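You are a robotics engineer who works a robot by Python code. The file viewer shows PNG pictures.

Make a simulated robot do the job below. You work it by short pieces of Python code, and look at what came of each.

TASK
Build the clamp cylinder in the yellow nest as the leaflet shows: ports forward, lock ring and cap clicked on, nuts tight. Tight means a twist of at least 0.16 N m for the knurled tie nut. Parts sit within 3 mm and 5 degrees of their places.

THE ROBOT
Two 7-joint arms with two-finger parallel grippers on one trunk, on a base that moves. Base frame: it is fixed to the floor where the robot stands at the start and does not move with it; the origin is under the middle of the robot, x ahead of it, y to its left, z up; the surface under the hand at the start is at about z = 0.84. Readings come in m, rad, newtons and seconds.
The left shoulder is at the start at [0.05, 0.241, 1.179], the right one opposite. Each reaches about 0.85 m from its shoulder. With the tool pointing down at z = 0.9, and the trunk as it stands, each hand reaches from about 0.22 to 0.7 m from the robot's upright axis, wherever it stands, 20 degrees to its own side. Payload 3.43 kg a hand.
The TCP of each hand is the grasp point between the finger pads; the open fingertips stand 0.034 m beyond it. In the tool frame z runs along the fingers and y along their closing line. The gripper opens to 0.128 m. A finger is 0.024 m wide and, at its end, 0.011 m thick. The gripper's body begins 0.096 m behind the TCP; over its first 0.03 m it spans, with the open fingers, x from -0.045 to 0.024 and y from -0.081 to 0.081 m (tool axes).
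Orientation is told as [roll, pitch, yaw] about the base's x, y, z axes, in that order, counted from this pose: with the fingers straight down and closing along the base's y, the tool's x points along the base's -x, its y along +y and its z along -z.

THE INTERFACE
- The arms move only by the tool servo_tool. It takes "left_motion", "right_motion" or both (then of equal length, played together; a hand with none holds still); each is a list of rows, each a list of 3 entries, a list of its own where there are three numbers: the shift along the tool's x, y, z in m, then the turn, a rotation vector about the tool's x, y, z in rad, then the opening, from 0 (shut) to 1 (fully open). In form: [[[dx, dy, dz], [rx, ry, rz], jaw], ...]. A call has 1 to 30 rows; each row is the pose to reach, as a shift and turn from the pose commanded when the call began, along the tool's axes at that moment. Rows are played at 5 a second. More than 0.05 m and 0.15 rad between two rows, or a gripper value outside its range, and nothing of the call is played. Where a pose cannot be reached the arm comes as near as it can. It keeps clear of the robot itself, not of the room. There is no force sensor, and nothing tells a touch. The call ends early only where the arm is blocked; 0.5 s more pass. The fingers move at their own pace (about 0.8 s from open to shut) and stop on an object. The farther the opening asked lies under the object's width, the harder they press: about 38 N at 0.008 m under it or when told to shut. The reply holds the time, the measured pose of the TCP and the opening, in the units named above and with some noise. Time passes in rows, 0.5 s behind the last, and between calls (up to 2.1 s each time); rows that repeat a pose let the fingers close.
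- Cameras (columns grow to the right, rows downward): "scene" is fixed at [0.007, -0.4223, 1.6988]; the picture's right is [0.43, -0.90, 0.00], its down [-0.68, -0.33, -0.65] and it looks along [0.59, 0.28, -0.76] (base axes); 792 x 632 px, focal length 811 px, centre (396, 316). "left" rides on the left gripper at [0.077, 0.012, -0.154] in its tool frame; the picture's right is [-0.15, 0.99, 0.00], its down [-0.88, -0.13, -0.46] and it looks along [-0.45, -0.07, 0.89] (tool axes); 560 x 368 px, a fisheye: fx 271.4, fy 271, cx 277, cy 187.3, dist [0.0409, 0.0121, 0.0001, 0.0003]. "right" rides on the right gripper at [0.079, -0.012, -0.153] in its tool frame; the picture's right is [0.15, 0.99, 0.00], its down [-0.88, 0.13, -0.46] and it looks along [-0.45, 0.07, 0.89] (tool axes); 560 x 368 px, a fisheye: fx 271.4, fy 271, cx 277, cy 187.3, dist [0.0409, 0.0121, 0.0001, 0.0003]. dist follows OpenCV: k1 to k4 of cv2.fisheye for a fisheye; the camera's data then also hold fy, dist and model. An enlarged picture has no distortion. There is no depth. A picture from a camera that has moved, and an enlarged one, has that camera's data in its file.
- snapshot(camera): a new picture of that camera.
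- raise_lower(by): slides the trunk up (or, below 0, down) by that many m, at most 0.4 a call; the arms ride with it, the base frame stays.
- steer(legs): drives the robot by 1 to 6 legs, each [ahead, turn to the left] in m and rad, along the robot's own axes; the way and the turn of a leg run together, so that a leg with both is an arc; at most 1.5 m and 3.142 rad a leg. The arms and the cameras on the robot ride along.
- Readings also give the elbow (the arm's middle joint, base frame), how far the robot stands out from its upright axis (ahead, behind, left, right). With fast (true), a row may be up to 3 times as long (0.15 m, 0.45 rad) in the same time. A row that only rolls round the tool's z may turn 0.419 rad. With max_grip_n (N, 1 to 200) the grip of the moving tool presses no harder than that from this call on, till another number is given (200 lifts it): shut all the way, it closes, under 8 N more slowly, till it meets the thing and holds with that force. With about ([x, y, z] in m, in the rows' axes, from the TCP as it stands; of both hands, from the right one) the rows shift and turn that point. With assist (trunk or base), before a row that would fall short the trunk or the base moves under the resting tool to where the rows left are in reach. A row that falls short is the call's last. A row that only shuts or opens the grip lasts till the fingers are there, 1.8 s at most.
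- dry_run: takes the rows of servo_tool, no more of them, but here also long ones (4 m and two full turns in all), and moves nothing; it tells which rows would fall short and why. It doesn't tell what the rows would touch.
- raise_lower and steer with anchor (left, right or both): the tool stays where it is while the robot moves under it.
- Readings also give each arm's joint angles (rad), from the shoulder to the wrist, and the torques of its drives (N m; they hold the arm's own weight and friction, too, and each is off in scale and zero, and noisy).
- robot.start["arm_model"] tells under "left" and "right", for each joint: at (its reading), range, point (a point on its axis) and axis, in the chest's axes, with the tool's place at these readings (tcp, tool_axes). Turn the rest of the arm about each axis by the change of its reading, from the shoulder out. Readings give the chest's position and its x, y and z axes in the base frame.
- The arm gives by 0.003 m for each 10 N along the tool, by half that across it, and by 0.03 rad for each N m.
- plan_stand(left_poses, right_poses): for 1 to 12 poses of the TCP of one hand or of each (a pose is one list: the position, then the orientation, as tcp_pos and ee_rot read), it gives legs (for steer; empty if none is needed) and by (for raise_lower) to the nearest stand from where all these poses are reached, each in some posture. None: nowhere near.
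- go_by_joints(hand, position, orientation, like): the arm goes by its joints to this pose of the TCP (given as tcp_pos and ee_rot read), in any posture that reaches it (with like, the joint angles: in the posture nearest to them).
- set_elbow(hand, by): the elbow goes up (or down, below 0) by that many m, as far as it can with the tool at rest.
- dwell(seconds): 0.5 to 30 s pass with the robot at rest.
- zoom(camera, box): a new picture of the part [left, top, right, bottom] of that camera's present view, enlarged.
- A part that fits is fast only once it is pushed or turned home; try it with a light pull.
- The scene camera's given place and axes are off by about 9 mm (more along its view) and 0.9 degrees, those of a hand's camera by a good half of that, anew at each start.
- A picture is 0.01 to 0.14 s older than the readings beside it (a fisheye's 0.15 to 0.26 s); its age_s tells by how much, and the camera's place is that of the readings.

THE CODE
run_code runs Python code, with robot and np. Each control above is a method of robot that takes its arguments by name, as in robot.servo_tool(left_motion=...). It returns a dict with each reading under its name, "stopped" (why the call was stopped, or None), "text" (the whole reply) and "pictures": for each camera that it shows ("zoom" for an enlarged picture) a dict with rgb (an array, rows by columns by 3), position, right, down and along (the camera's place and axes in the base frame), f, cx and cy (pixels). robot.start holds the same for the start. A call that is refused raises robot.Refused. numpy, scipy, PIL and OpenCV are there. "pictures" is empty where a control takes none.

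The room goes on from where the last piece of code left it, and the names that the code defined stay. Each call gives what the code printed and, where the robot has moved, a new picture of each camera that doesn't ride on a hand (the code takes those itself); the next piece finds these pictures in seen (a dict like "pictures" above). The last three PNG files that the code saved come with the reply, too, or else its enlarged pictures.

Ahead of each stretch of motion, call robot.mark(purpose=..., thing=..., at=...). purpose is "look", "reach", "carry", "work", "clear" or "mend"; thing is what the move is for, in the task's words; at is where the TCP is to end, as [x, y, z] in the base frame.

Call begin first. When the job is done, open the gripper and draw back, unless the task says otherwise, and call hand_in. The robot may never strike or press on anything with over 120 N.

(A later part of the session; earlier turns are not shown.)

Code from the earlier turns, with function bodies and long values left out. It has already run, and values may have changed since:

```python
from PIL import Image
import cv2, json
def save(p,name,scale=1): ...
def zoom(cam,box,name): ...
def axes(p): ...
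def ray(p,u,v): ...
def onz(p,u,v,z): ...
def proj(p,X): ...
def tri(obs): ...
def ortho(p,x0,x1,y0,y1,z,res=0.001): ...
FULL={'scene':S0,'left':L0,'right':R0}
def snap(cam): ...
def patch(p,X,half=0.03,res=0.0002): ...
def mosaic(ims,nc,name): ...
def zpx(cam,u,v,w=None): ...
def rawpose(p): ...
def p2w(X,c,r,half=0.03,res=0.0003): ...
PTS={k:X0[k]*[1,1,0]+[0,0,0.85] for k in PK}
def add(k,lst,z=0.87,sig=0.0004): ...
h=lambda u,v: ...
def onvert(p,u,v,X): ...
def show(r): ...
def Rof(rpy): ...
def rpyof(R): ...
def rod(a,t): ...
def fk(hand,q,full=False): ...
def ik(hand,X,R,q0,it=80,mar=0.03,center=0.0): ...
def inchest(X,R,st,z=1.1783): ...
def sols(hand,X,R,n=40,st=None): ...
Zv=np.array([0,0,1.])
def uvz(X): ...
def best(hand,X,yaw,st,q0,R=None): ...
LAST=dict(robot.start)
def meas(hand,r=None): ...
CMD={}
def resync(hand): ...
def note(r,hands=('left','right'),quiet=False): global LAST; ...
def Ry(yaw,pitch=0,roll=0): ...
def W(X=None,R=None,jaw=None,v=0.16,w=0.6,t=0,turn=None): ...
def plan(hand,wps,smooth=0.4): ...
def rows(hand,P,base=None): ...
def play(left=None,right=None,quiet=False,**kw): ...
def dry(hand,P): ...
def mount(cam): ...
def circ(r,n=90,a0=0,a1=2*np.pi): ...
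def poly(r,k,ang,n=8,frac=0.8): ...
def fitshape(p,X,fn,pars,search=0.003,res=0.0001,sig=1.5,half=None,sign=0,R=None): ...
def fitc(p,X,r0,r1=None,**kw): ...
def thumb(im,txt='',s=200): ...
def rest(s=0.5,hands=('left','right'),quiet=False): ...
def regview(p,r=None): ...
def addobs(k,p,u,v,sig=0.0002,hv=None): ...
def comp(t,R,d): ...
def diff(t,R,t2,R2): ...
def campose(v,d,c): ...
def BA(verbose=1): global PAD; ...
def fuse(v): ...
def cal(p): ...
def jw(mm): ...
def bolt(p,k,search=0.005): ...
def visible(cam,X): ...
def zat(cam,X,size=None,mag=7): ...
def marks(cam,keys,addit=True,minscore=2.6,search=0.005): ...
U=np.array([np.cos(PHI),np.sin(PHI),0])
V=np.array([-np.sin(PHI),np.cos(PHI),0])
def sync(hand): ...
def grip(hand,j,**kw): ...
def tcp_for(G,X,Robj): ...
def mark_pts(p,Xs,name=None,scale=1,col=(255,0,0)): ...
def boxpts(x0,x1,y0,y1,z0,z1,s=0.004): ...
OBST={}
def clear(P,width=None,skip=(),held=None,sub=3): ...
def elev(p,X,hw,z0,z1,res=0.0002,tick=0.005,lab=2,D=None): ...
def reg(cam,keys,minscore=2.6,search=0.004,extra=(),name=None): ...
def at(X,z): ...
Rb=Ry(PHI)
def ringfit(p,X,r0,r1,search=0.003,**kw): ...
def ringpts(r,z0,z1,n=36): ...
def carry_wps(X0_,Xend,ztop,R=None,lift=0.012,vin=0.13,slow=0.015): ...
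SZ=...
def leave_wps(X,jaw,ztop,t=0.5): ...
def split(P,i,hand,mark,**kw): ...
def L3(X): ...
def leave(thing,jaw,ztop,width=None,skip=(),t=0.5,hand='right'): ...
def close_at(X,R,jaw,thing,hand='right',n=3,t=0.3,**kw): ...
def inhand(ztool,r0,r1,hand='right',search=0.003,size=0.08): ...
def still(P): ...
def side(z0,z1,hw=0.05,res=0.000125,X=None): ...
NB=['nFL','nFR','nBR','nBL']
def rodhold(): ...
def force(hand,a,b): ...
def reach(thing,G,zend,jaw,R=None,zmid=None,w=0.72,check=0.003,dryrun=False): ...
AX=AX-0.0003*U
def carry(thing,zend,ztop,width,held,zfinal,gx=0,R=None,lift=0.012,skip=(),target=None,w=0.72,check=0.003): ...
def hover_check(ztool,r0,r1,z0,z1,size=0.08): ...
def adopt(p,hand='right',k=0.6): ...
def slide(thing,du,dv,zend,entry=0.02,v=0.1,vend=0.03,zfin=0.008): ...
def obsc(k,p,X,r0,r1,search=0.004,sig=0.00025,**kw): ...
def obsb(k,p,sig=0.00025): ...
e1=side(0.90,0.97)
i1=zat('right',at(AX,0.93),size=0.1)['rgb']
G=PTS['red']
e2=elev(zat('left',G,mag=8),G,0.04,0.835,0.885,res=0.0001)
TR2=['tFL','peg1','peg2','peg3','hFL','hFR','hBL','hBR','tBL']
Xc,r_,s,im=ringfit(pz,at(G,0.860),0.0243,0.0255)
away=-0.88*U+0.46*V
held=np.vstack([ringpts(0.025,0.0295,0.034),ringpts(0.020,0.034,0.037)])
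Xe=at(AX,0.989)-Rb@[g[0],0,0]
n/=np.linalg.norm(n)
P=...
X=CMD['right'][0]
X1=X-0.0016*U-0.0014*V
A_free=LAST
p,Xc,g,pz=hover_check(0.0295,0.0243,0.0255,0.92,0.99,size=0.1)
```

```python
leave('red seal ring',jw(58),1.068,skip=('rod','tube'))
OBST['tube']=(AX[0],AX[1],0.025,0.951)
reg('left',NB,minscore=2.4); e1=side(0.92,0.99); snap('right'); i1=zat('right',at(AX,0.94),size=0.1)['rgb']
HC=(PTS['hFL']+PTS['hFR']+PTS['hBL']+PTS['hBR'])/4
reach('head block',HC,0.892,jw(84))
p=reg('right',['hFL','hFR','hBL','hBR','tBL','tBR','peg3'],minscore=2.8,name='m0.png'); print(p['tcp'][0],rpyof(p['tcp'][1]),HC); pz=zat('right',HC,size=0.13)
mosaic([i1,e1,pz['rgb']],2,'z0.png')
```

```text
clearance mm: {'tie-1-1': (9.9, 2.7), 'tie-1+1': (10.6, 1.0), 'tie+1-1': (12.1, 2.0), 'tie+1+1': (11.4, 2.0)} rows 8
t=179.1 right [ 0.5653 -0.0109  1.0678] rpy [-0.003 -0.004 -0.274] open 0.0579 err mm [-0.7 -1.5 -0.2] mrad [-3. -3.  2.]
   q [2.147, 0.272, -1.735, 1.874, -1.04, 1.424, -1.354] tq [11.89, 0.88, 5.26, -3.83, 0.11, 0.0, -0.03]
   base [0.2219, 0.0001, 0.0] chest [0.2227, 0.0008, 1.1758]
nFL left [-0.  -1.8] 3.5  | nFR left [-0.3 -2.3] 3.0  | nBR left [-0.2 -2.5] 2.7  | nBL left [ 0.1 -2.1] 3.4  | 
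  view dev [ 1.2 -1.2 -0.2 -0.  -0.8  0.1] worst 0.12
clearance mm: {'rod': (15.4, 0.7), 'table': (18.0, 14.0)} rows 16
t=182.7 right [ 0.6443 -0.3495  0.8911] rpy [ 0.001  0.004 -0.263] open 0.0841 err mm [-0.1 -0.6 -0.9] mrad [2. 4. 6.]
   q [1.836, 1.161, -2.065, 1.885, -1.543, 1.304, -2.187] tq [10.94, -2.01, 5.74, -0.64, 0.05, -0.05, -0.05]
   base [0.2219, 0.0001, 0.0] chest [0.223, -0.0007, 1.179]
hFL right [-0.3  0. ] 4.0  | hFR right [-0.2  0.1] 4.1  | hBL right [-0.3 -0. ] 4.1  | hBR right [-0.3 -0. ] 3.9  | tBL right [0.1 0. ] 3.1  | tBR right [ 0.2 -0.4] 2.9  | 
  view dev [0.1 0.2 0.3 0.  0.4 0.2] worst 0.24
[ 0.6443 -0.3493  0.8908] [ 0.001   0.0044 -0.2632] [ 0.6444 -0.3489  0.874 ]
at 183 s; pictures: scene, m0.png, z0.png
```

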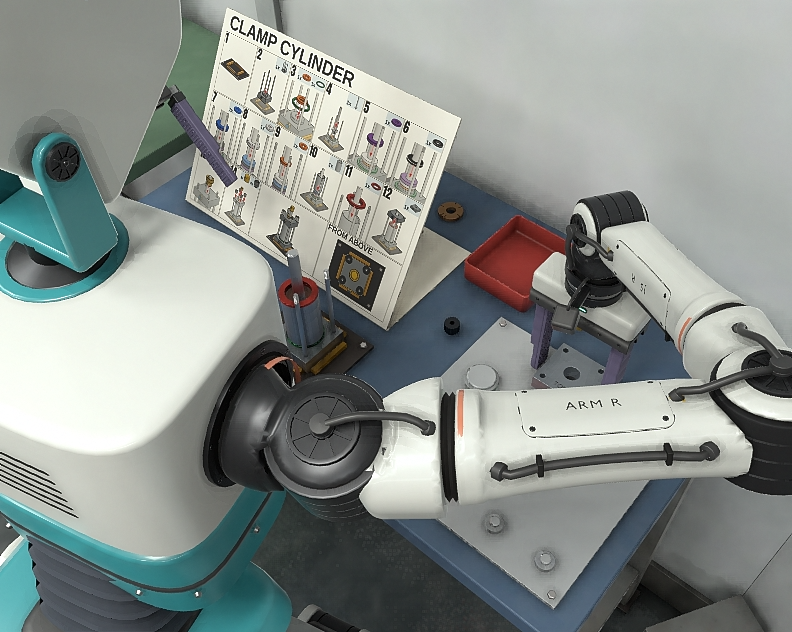

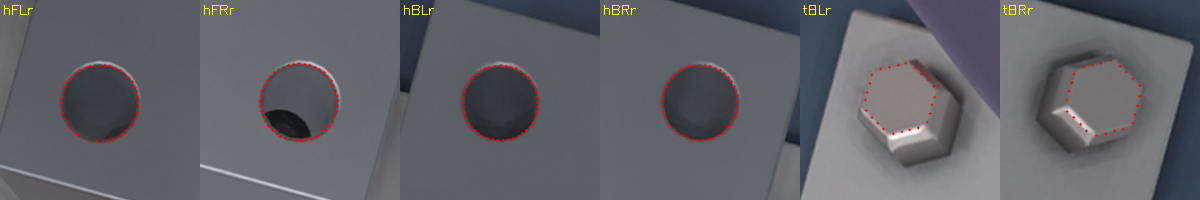

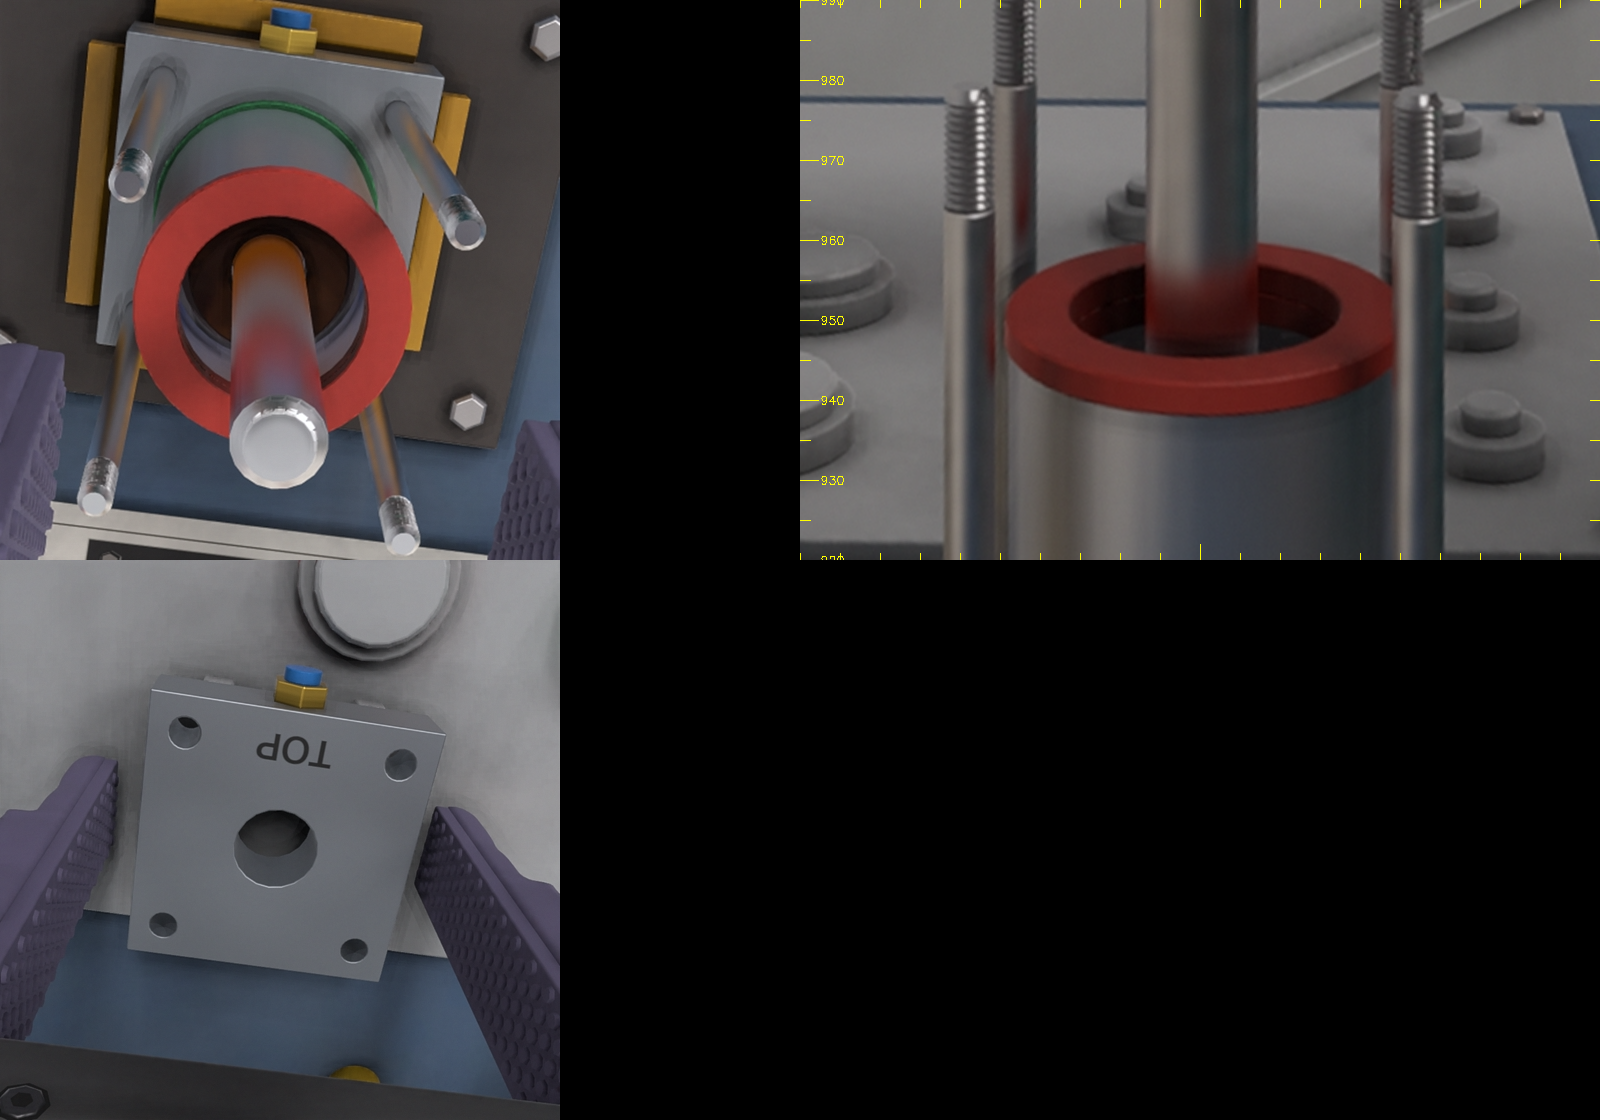

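```python
adopt(p,k=1)
close_at(at(HC,0.889),Rb,jw(76),'head block')
assert 0.066<LAST['right_opening']<0.072
def headhold(zt):
    p=cal(snap('right')); Xt_,Rt_=p['tcp']; pz=zat('right',Xt_+Rt_@[0,0,zt],size=0.10); H={}
    for k,(a,b) in dict(FL=(1,1),FR=(1,-1),BL=(-1,1),BR=(-1,-1)).items():
        X,r,s,im=ringfit(pz,Xt_+Rt_@[0.026*a,0.026*b,zt],0.0036,0.0040,search=0.0025); H[k]=X; print(k,np.round(Rt_.T@(X-Xt_)*1000,1),round(r,4),round(s,1),end=' | ')
    c=sum(H.values())/4; d=H['BL']+H['BR']-H['FL']-H['FR']; d2=H['FL']+H['BL']-H['FR']-H['BR']; yw=(np.arctan2(d[1],d[0])+np.arctan2(-d2[0],d2[1]))/2
    print('\n centre',c,'yaw',np.degrees(yw)); return H,c,yw,pz
H,c,yw,pz=headhold(0.015); Xt_,Rt_=pz['tcp']; g=Rt_.T@(c-Xt_)
TY=np.radians(-15.0); X,R0=CMD['right']; Rh=rod(Zv,TY-yw)@R0
held=boxpts(-0.035,0.044,-0.035,0.035,0.015,0.037); Xe=at(AX,1.031)-Rh@[g[0],g[1],0]; n=at(Xe-X,0); n/=np.linalg.norm(n)
robot.mark(purpose='carry',thing='head block',at=L3(at(Xe,0.988)))
P=still(plan('right',[W(X+[0,0,0.012],v=0.05),W(X+[0,0,0.06],v=0.15),W(at(Xe-n*0.11,1.082),Rh,v=0.2),W(at(Xe-n*0.004,1.085),v=0.14),W(at(Xe,1.072),v=0.04),W(at(Xe,1.04),v=0.05),W(Xe,v=0.03)]))
assert clear(P,0.07,held=held,skip=('rod',))>0.003; clear(P[:-8],0.07,held=held)
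play(right=P)
p=reg('right',NB,minscore=3.0); H,c,yw,pz=headhold(0.015); print('off uv',np.round(uvz(c-AX)[:2]*1000,1))
reg('left',NB,minscore=2.4); mosaic([pz['rgb'],side(0.96,1.03)],2,'z0.png'); save(FULL['right'],'r.png',2)
```

```text
t=184.2 right [ 0.6453 -0.35    0.89  ] rpy [ 0.    -0.011 -0.273] open 0.0694 err mm [ 0.9 -1.1  1. ] mrad [ -3. -11.  -4.]
   q [1.833, 1.164, -2.066, 1.895, -1.559, 1.295, -2.164] tq [10.34, -2.23, 5.81, -0.97, 0.18, -0.04, -0.09]
   base [0.2219, 0.0001, 0.0] chest [0.223, -0.0007, 1.179]
FL [26.9 25.7 15. ] 0.0038 4.1 | FR [ 26.7 -26.2  15. ] 0.0038 3.8 | BL [-24.9  25.7  15. ] 0.0037 4.2 | BR [-25.  -26.1  15. ] 0.0037 3.9 | 
 centre [ 0.6443 -0.3493  0.8753] yaw -15.528905803429959
clearance mm: {'tie-1-1': (8.0, 22.0), 'tie-1+1': (8.0, 22.0), 'tie+1-1': (8.0, 22.0), 'tie+1+1': (8.0, 22.0), 'table': (14.4, 0.0)} rows 24
clearance mm: {'rod': (21.7, 15.0), 'table': (14.4, 0.0)} rows 16
t=189.1 right [ 0.5674 -0.0097  1.0315] rpy [ 0.003 -0.005 -0.264] open 0.0694 err mm [0.1 0.1 0.5] mrad [ 2. -6. -4.]
   q [2.096, 0.262, -1.794, 1.911, -1.114, 1.344, -1.339] tq [12.07, 1.13, 5.65, -3.47, -0.07, -0.17, -0.01]
   base [0.2219, 0.0001, 0.0] chest [0.2227, 0.0003, 1.1752]
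nFL right [-0.1 -0.4] 4.4  | nFR right [ 0.2 -1.1] 4.2  | nBR right [4.1 2.6] 1.2 skip | nBL right [ 1.6 -2.4] 0.4 skip | 
  view dev [-0.4  0.6  0.8  0.7  1.2  1.1] worst 0.32
FL [26.8 25.7 15. ] 0.0037 4.3 | FR [ 26.7 -26.2  15. ] 0.0038 3.2 | BL [-24.9  25.7  15. ] 0.0036 4.9 | BR [-25.1 -26.1  15. ] 0.0036 4.7 | 
 centre [ 0.5671 -0.0092  1.0157] yaw -15.088828468809355
off uv [0.6 0.7]
nFL left [-0.2 -1.7] 3.5  | nFR left [-0.5 -2.3] 2.8  | nBR left [-0.3 -2.5] 2.8  | nBL left [ 0. -2.] 3.5  | 
  view dev [ 1.2 -1.1 -0.2 -0.2 -0.8  0.1] worst 0.11
at 189 s; pictures: scene, z0.png, r.png
```

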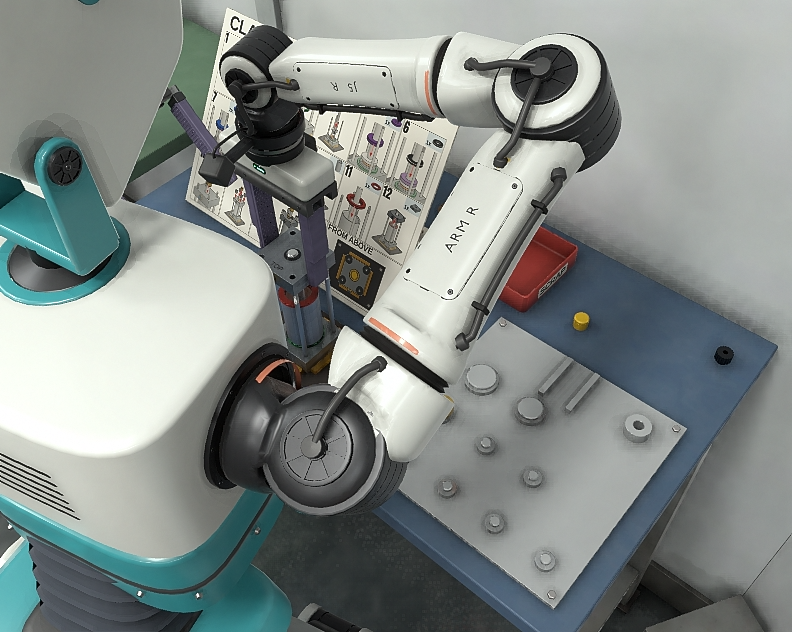

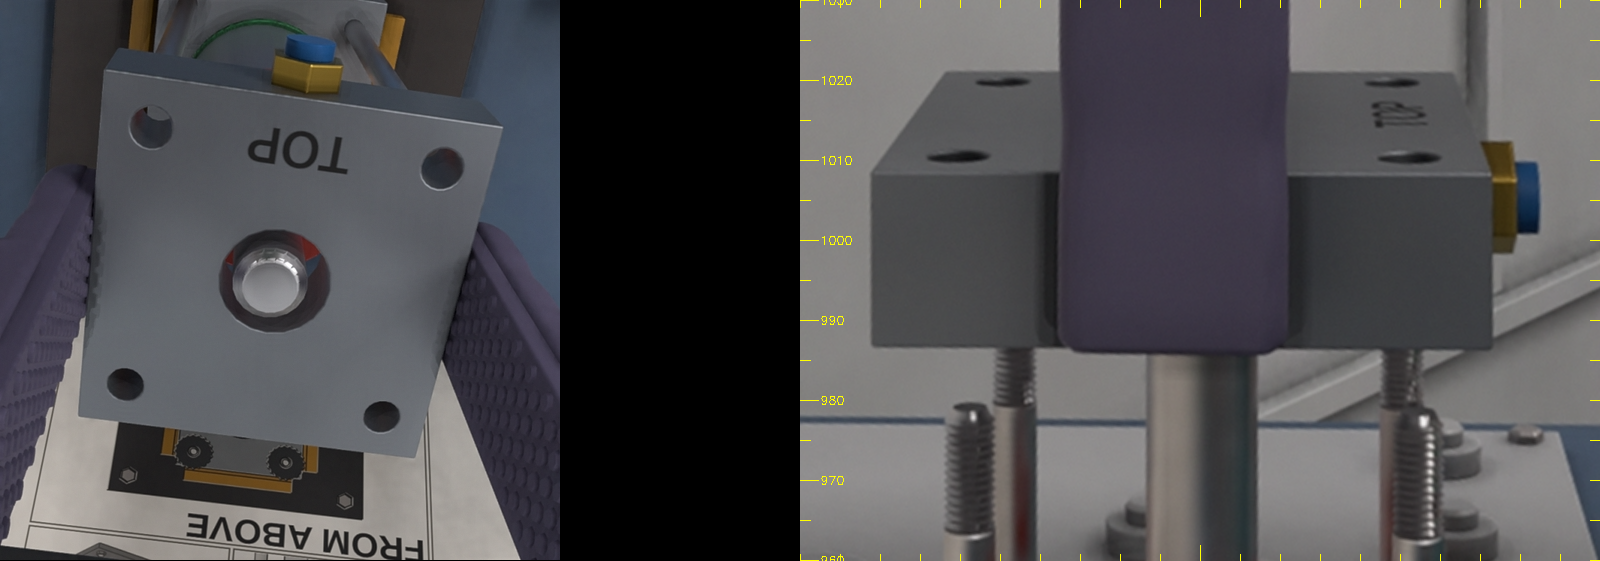

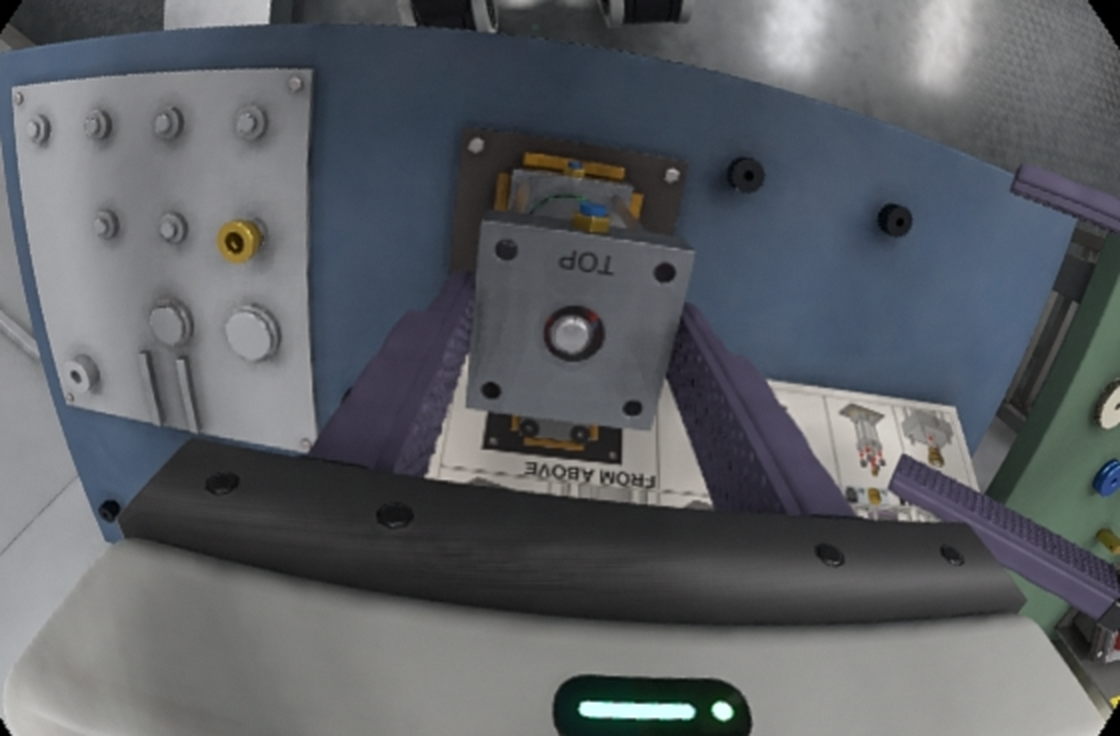

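```python
adopt(p,k=1); A_free=LAST; X1=CMD['right'][0]-0.0012*U-0.0006*V; zb=X1[2]-0.9957
robot.mark(purpose='carry',thing='head block',at=L3(at(X1,0.951+zb)))
for i,z in enumerate((0.977,0.9500)):
    wp=([W(X1-[0,0,0.002],t=0.3)] if i==0 else [])+[W(at(X1,z+zb),v=0.02 if i==0 else 0.028)]
    play(right=plan('right',wp,smooth=0.2)); f=force('right',A_free,LAST); print('force',np.round(f,1))
    if f[2]<-10 or meas('right')[0][2]-CMD['right'][0][2]>0.004: break
p=reg('right',NB,minscore=3.0); H,c,yw,pz=headhold(0.015); print('off uv',np.round(uvz(c-AX)[:2]*1000,1))
reg('left',NB,minscore=2.4); mosaic([pz['rgb'],side(0.92,0.99)],2,'z0.png')
```

```text
t=191.0 right [ 0.5668 -0.0099  1.0123] rpy [ 0.003 -0.005 -0.264] open 0.0694 err mm [ 0.2 -0.4  0.3] mrad [ 0. -1.  1.]
   q [2.068, 0.257, -1.82, 1.934, -1.154, 1.311, -1.318] tq [12.2, 1.38, 5.7, -3.17, -0.06, -0.18, -0.09]
   base [0.2219, 0.0001, 0.0] chest [0.2226, 0.0002, 1.1752]
force [-0.1 -0.1  0.3]
t=192.4 right [ 0.5675 -0.0101  0.9885] rpy [ 0.001  0.    -0.265] open 0.0693 err mm [ 0.9 -0.6  3.5] mrad [-0.  4.  0.]
   q [2.035, 0.244, -1.868, 1.944, -1.197, 1.26, -1.304] tq [9.95, -0.23, 3.97, -2.03, -0.05, -0.41, -0.04]
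   base [0.2219, 0.0001, 0.0] chest [0.2225, 0.0, 1.1752]
force [-0.5  1.  -7.7]
nFL right [ 1.5 -0.2] 4.7  | nFR right [ 1.4 -1.1] 4.2  | nBR right [2.  3.3] 0.7 skip | nBL right [-3.   3.2] 0.5 skip | 
  view dev [1.3 0.2 0.8 0.2 0.4 0.2] worst 0.36
FL [27.4 25.8 15. ] 0.0039 3.0 | FR [ 27.4 -26.2  15. ] 0.004 2.5 | BL [-26.1  26.4  15. ] 0.0039 2.8 | BR [-26.3 -26.5  15. ] 0.004 2.8 | 
 centre [ 0.5656 -0.0095  0.9727] yaw -15.034510682240787
off uv [-0.7  0. ]
nFL left [-1.5 -3.2] 3.4  | nFR left [-2. -4.] 2.7  | nBR left [-1.1 -4. ] 2.2 skip | nBL left [-1.  -3.8] 3.6  | 
  view dev [ 2.4 -0.1  0.1 -0.   1.1 -0.2] worst 0.23
at 192 s; pictures: scene, z0.png
```

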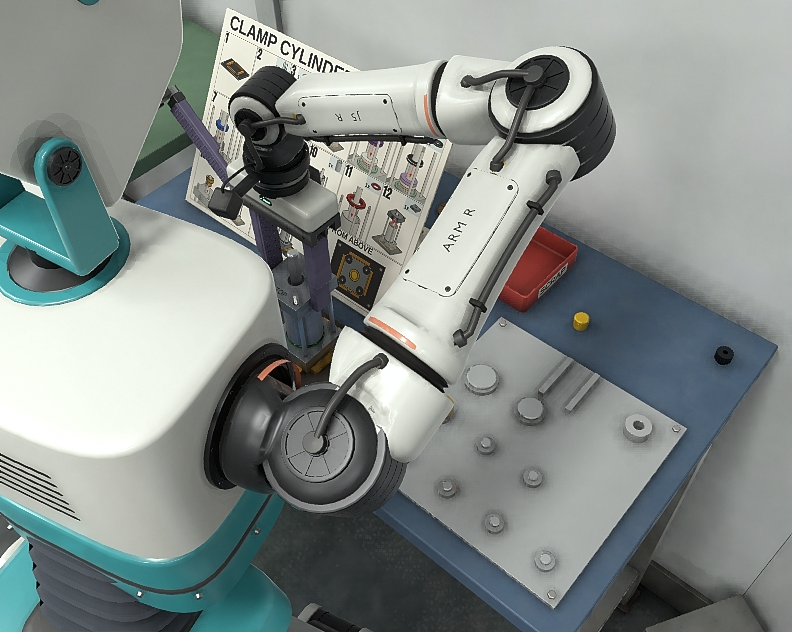

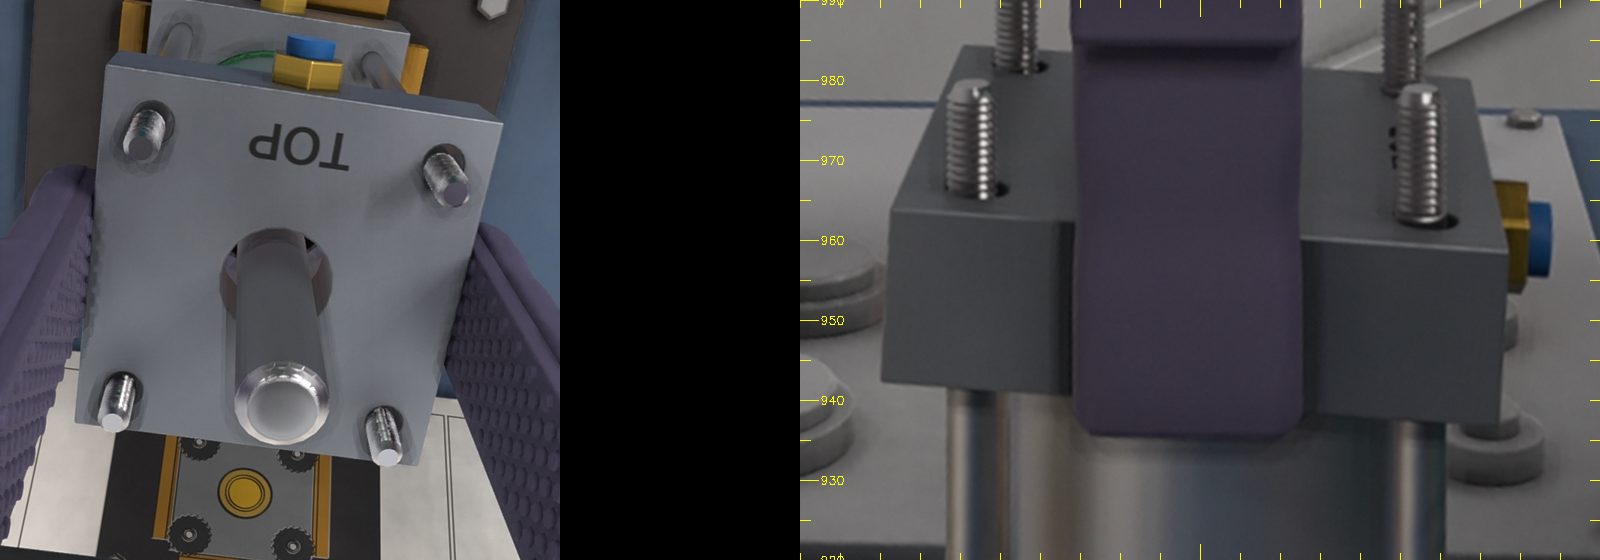

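```python
ph=cal(SZ['head']); d=HC-ph['position']; d=at(d,0)/np.linalg.norm(d[:2])
Xc,r_,s,im=ringfit(ph,HC,0.0098,0.0108); print('bore',Xc,r_)
far=Xc+d*r_
for z in np.arange(0.846,0.857,0.001): print(round(z,3),np.round(proj(ph,at(far,z))[0],1),end=' | ')
c=cv2.resize(ph['rgb'][250:370,335:475],None,fx=5,fy=5,interpolation=cv2.INTER_CUBIC); c=np.clip((c/255.)**0.6*255,0,255).astype(np.uint8)
for y in range(250,370,10): cv2.putText(c,str(y),(2,(y-250)*5+6),0,0.4,(255,255,0),1); cv2.line(c,(30,(y-250)*5+2),(45,(y-250)*5+2),(255,255,0),1)
Image.fromarray(c).save('z1.png')
rest(0.5,('right',)); print('force',np.round(force('right',A_free,LAST),1))
p=reg('right',NB,minscore=3.0); pz=zat('right',at(AX,0.97),size=0.05); save(pz,'z2.png',2)
reg('left',NB,minscore=2.4,search=0.005); Image.fromarray(side(0.92,0.99,res=0.0001)).save('z0.png')
```

```text
bore [ 0.6443 -0.349   0.874 ] 0.010399999999999996
0.846 [393.6 354.8] | 0.847 [394.4 351.7] | 0.848 [395.1 348.6] | 0.849 [395.9 345.5] | 0.85 [396.7 342.4] | 0.851 [397.4 339.3] | 0.852 [398.2 336.2] | 0.853 [399. 333.] | 0.854 [399.7 329.9] | 0.855 [400.5 326.8] | 0.856 [401.3 323.7] | 0.857 [402.  320.5] | t=192.9 right [ 0.5675 -0.0101  0.9884] rpy [ 0.001  0.    -0.265] open 0.0693 err mm [ 0.9 -0.6  3.4] mrad [-0.  4.  0.]
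   q [2.035, 0.244, -1.866, 1.944, -1.197, 1.26, -1.304] tq [10.51, 0.23, 4.03, -2.0, -0.21, -0.41, -0.02]
   base [0.2219, 0.0001, 0.0] chest [0.2229, 0.0, 1.1754]
force [ 0.1  0.9 -6.7]
nFL right [ 1.1 -0.2] 4.7  | nFR right [ 1.1 -1.1] 4.2  | nBR right [2.  3.2] 0.7 skip | nBL right [-1.3  1.5] 0.5 skip | 
  view dev [1.  0.3 0.8 0.3 0.8 0.2] worst 0.39
nFL left [ 0.1 -1.2] 3.4  | nFR left [-0.  -1.5] 2.9  | nBR left [-0.1 -1.4] 2.8  | nBL left [ 0.2 -1.3] 3.5  | 
  view dev [ 1.1 -0.8 -0.2  0.4  0.5 -0. ] worst 0.16
at 193 s; pictures: scene, z1.png, z2.png, z0.png
```

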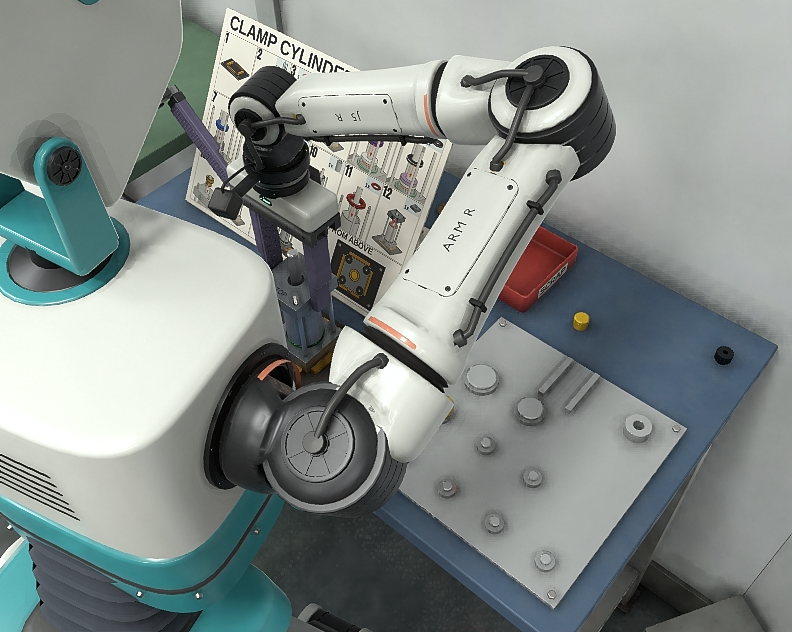

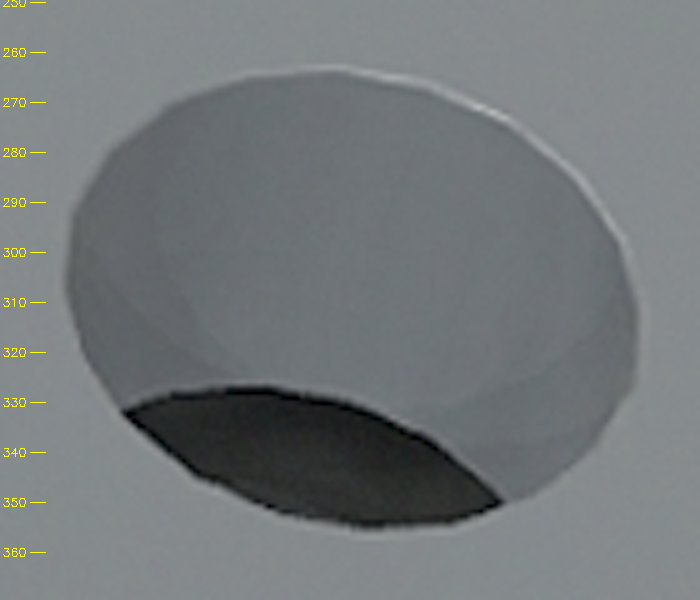

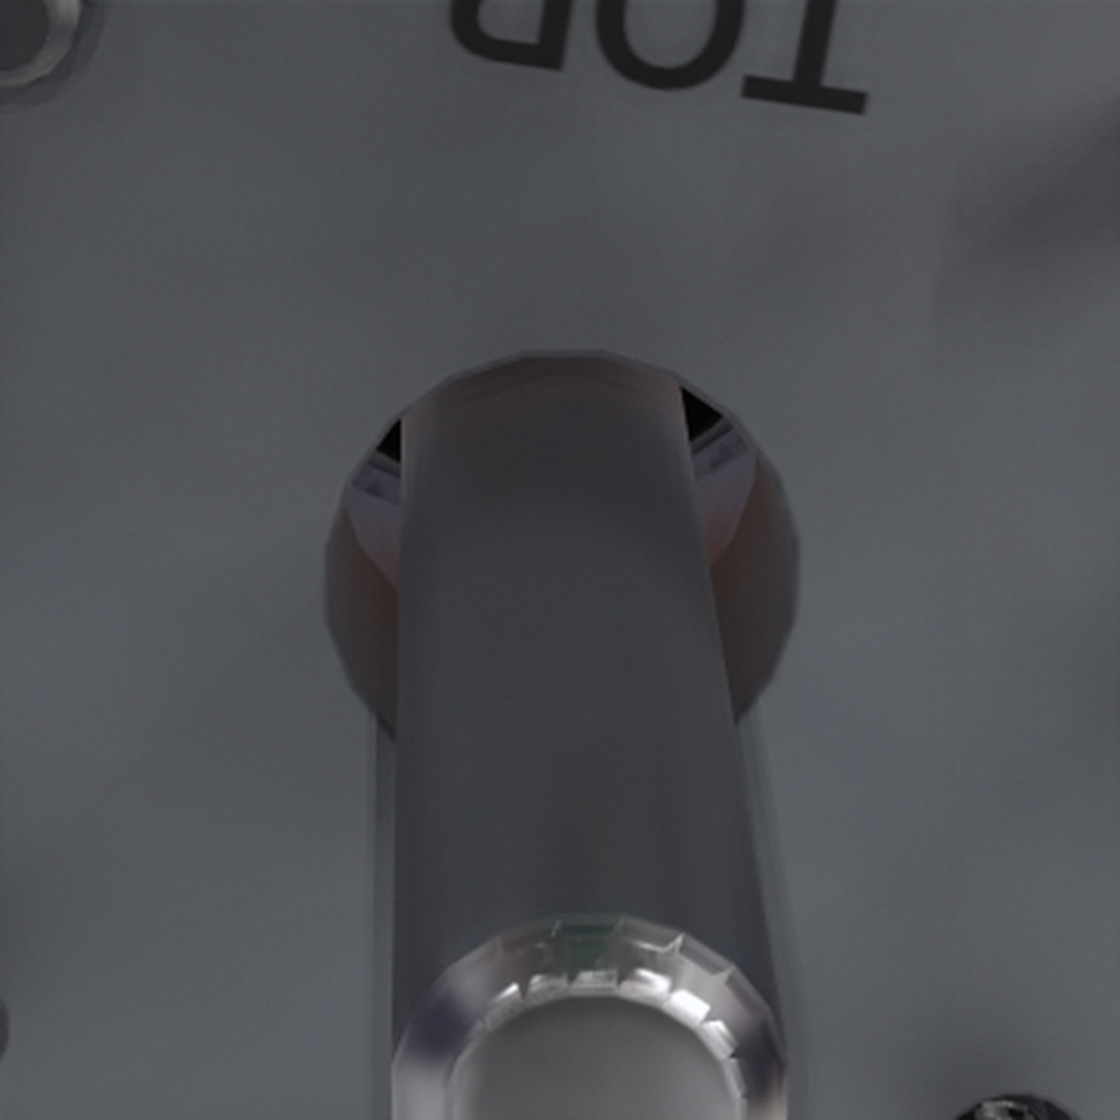

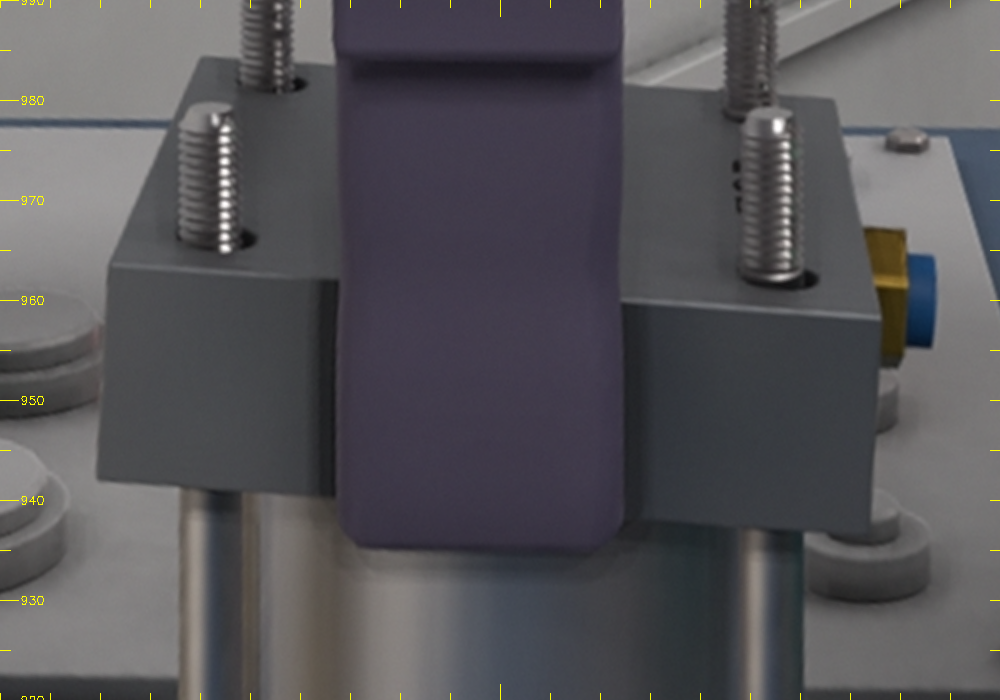

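```python
X,R=CMD['right']; robot.mark(purpose='clear',thing='head block',at=L3(X+[0,0,0.003]))
play(right=still(plan('right',[W(X+[0,0,0.003],jaw=jw(80),t=0.4)],smooth=0.2))+[(X+[0,0,0.003],R,jw(80))])
reg('left',NB,minscore=2.4,search=0.005); Image.fromarray(side(0.92,0.99,res=0.0001)).save('z0.png')
p=reg('right',NB,minscore=3.0); save(zat('right',at(AX,0.97),size=0.1),'z1.png',2)
```

```text
t=194.5 right [ 0.5675 -0.0101  0.9886] rpy [ 0.001  0.    -0.265] open 0.0794 err mm [ 0.9 -0.6  0.6] mrad [-0.  4.  0.]
   q [2.037, 0.244, -1.866, 1.946, -1.197, 1.258, -1.302] tq [12.39, 0.83, 5.22, -2.68, 0.03, -0.07, -0.04]
   base [0.2219, 0.0001, 0.0] chest [0.2237, 0.0008, 1.176]
nFL left [-0.5 -1.6] 3.4  | nFR left [-0.7 -2. ] 2.9  | nBR left [-0.6 -2. ] 2.6  | nBL left [-0.4 -1.7] 3.5  | 
  view dev [ 1.2 -1.   0.1  0.1 -0.4 -0.4] worst 0.12
nFL right [ 1.  -0.1] 4.7  | nFR right [ 0.9 -1.1] 4.0  | nBR right [0.1 3.5] 1.2 skip | nBL right [-3.2  1.8] 0.4 skip | 
  view dev [0.9 0.3 0.9 0.2 0.  0.1] worst 0.41
at 195 s; pictures: scene, z0.png, z1.png
```

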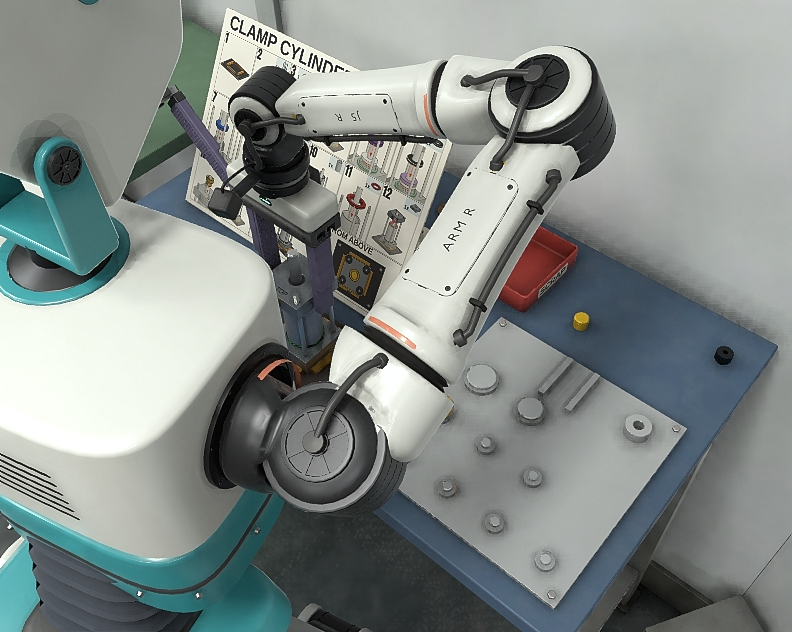

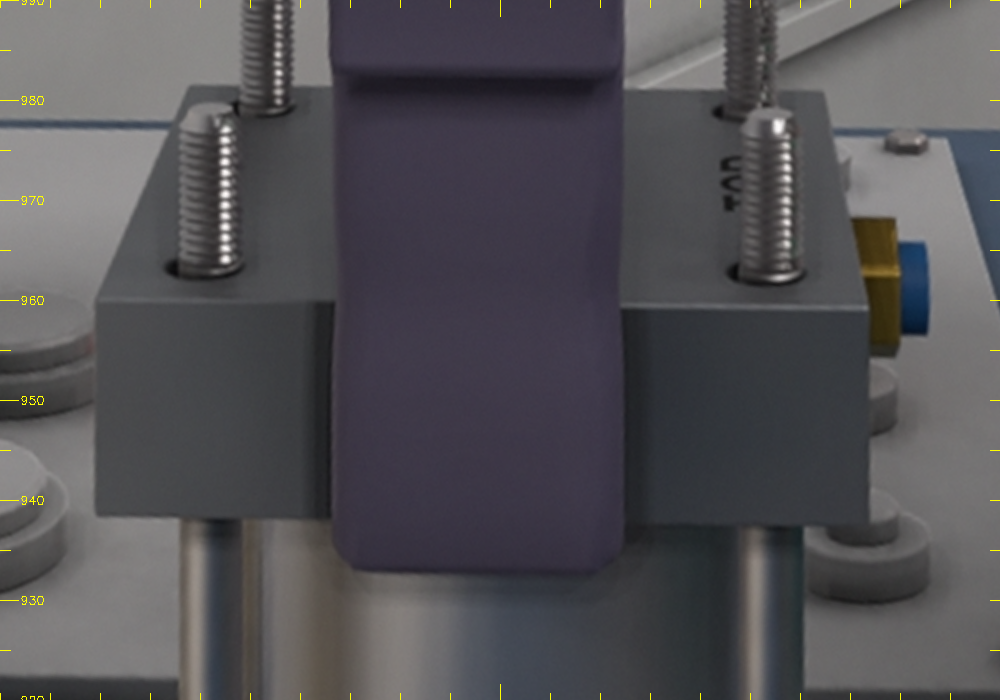

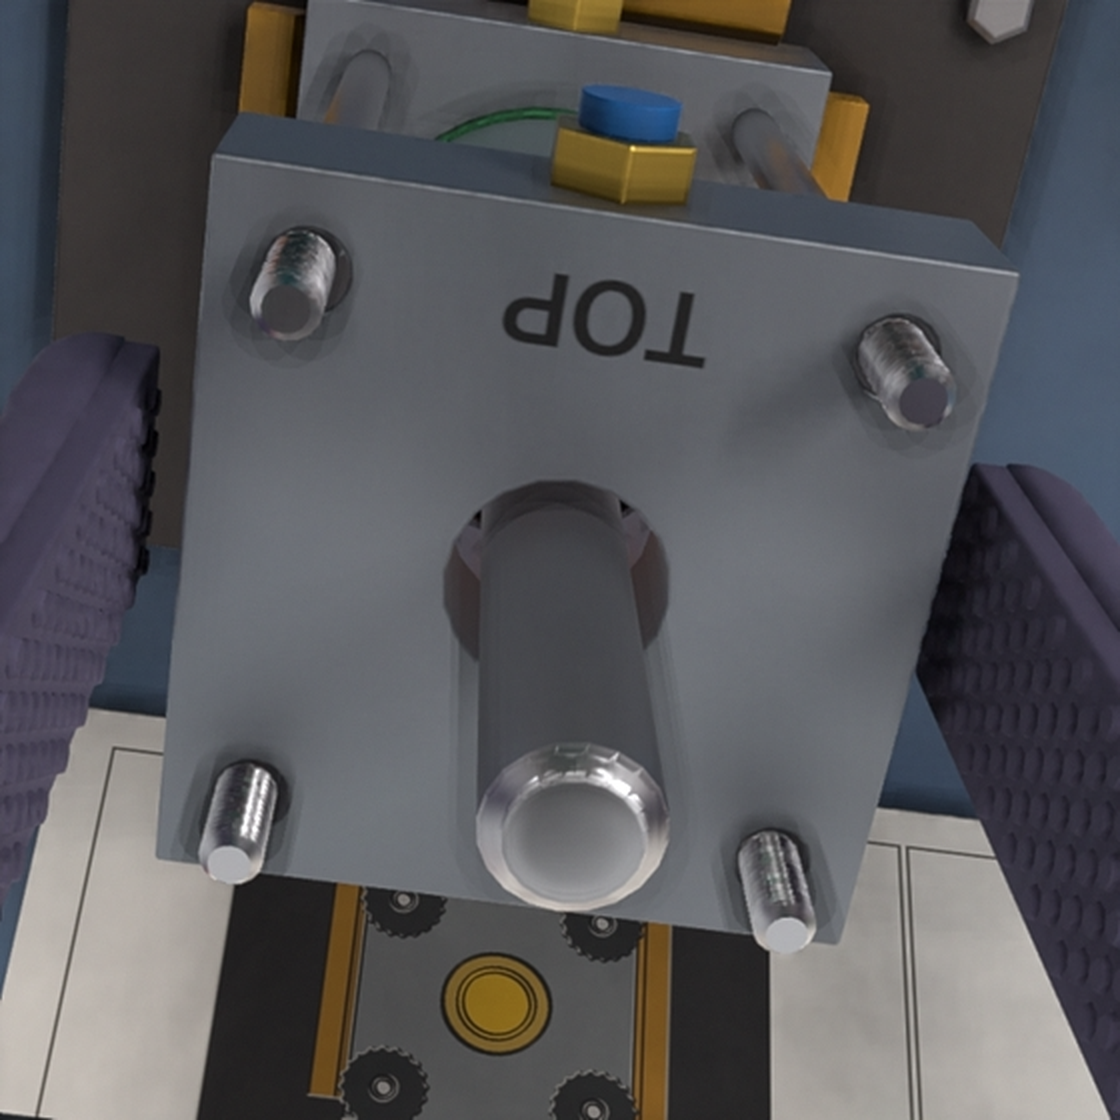

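```python
adopt(p,k=0.5); X=CMD['right'][0]; robot.mark(purpose='clear',thing='head block',at=L3(at(X,1.068)))
P=plan('right',[W(X+[0,0,0.012],v=0.06),W(at(X,1.068),v=0.16)]); assert clear(P,skip=('tube',))>0.003; play(right=P)
OBST['tube']=(AX[0],AX[1],0.0495,0.9715)
G=PTS['bush']; del OBST['bush']
reach('brass bush',G,0.906,jw(40))
p=reg('right',['tFL','peg1','peg2','peg3','nFR','nBR'],minscore=2.6); print(p['tcp'][0],rpyof(p['tcp'][1])); pz=zat('right',G,size=0.07); Xc,r_,s,im=ringfit(pz,at(G,0.8737),0.0128,0.0142); print(Xc,r_,s)
mosaic([pz['rgb'],im],2,'z0.png')
reg('left',NB,minscore=2.4,search=0.005); Image.fromarray(side(0.92,1.03,res=0.00014)).save('z1.png')
```

```text
clearance mm: {'tie-1-1': (16.5, 0.0), 'tie-1+1': (17.1, 0.0), 'tie+1-1': (16.7, 0.0), 'tie+1+1': (16.9, 0.0)} rows 6
t=196.2 right [ 0.5669 -0.0093  1.0682] rpy [ 0.001  0.    -0.265] open 0.0794 err mm [0.2 0.3 0.2] mrad [-0.  2.  0.]
   q [2.152, 0.272, -1.745, 1.869, -1.033, 1.412, -1.374] tq [11.22, 1.02, 5.18, -3.9, 0.08, 0.01, -0.07]
   base [0.2219, 0.0001, 0.0] chest [0.2237, 0.0007, 1.1759]
clearance mm: {'rod': (14.5, 1.3)} rows 13
t=199.1 right [ 0.536  -0.2209  0.9065] rpy [ 0.001  0.    -0.263] open 0.0403 err mm [ 1.  -0.7  0.5] mrad [ 1. -0.  6.]
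   q [1.922, 1.004, -2.105, 2.374, -1.609, 1.274, -1.553] tq [9.54, -1.6, 4.43, -0.11, 0.0, -0.05, -0.08]
   base [0.2219, 0.0001, 0.0] chest [0.2228, -0.0011, 1.1782]
tFL right [ 0.3 -1.5] 3.6  | peg1 right [-0.1 -1. ] 3.3  | peg2 right [-0.  -1.5] 2.8  | peg3 right [ 0.  -1.4] 3.0  | nFR right [-0.3 -0.4] 4.7  | nBR right [ 0.1 -0.5] 4.7  | 
  view dev [-0.   0.8  0.8  0.4  0.3  1.3] worst 0.47
[ 0.5363 -0.2201  0.9057] [ 0.0006  0.0003 -0.2643]
[ 0.5346 -0.2201  0.8737] 0.013899999999999994 3.065613107870976
nFL left [-0.6 -1.7] 3.5  | nFR left [-0.8 -2. ] 2.7  | nBR left [-0.7 -2.1] 2.3 skip | nBL left [-0.4 -1.7] 3.2  | 
  view dev [ 1.1 -1.   0.2  0.3 -0.3 -0.3] worst 0.08
at 199 s; pictures: scene, z0.png, z1.png
```

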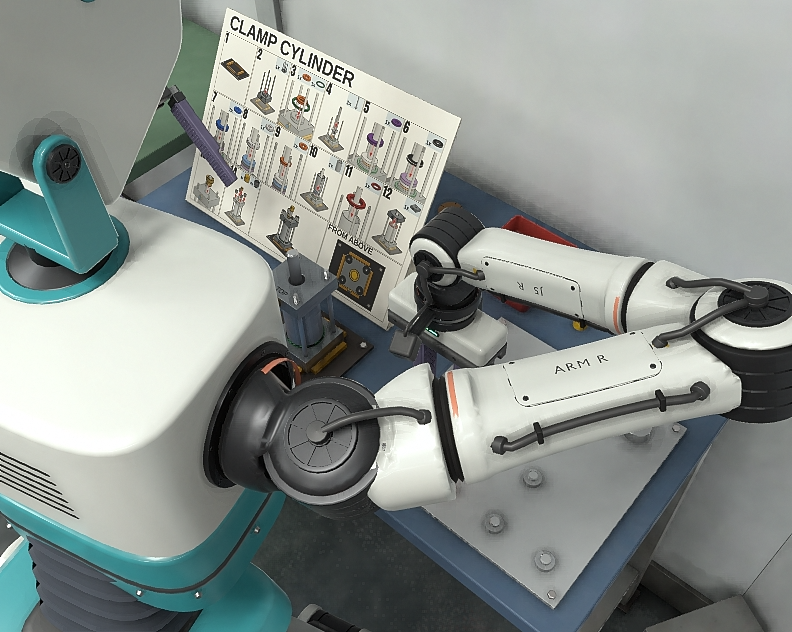

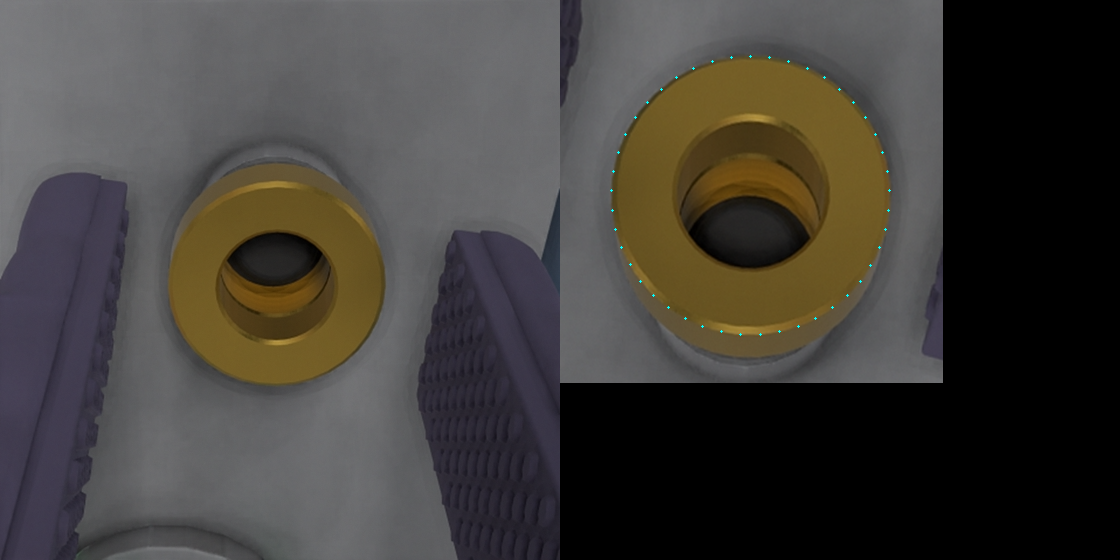

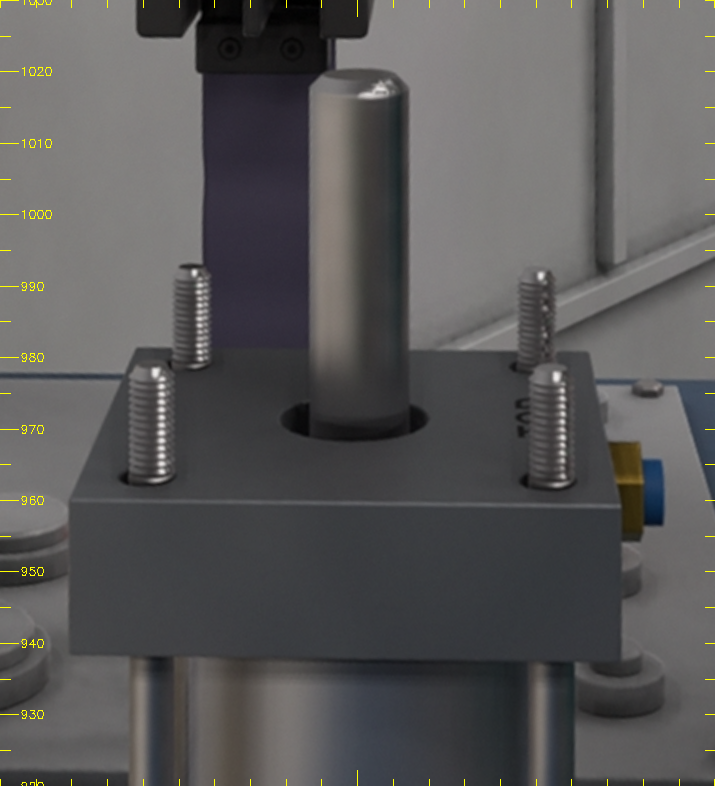

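```python
adopt(p,k=1)
close_at(at(Xc,0.9005),Rb,jw(33),'brass bush')
Xc,g,pz,im=inhand(0.0268,0.0134,0.0142,size=0.07); assert 0.024<LAST['right_opening']<0.030
held=np.vstack([ringpts(0.014,0.026,0.036),ringpts(0.010,0.036,0.048)])
carry('brass bush',1.074,1.089,0.027,held,1.007,gx=g[0],lift=0.014)
p,Xc,g,pz=hover_check(0.0268,0.0134,0.0142,0.99,1.06,size=0.07)
```

```text
t=200.7 right [ 0.5346 -0.2201  0.9003] rpy [-0.001  0.001 -0.273] open 0.0268 err mm [-0.  -0.  -0.2] mrad [-1.  1. -4.]
   q [1.908, 1.002, -2.112, 2.377, -1.63, 1.265, -1.536] tq [9.14, -2.17, 4.45, -0.38, 0.02, -0.03, -0.06]
   base [0.2219, 0.0001, 0.0] chest [0.2229, -0.001, 1.1782]
held [ 0.5356 -0.2207  0.8742] r 0.0139 score 2.6 in tool mm [-0.7 -0.2 26.8]
clearance mm: {'rod': (6.4, 13.0), 'table': (14.9, 0.0)} rows 15
t=203.8 right [ 0.566  -0.0098  1.0744] rpy [-0.002 -0.003 -0.272] open 0.0268 err mm [ 0.3 -0.2  0.4] mrad [-3. -2. -3.]
   q [2.155, 0.271, -1.73, 1.862, -1.028, 1.435, -1.363] tq [11.45, 1.51, 5.12, -3.78, -0.01, -0.14, -0.09]
   base [0.2219, 0.0001, 0.0] chest [0.2223, -0.0013, 1.1755]
nFL right [ 0.7 -0.9] 4.5  | nFR right [ 1.1 -0.9] 4.1  | nBR right [ 0.5 -0.6] 4.2  | nBL right [ 0.1 -0.8] 1.8 skip | 
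  view dev [1.1 0.8 0.2 0.  0.6 1. ] worst 0.31
tcp [ 0.5651 -0.0087  1.0742] [-0.002  -0.0024 -0.273 ]
held [ 0.5663 -0.0093  1.0474] r 0.0136 score 3.7 in tool mm [-1.2 -0.2 26.8]
off uv [-0.1  0.4]
nFL left [-0.6 -1.6] 3.5  | nFR left [-0.8 -2.1] 2.8  | nBR left [-0.7 -2.1] 2.8  | nBL left [-0.6 -1.7] 3.5  | 
  view dev [ 1.2 -0.9  0.1  0.1 -0.3 -0.4] worst 0.11
at 204 s; pictures: scene, z0.png
```

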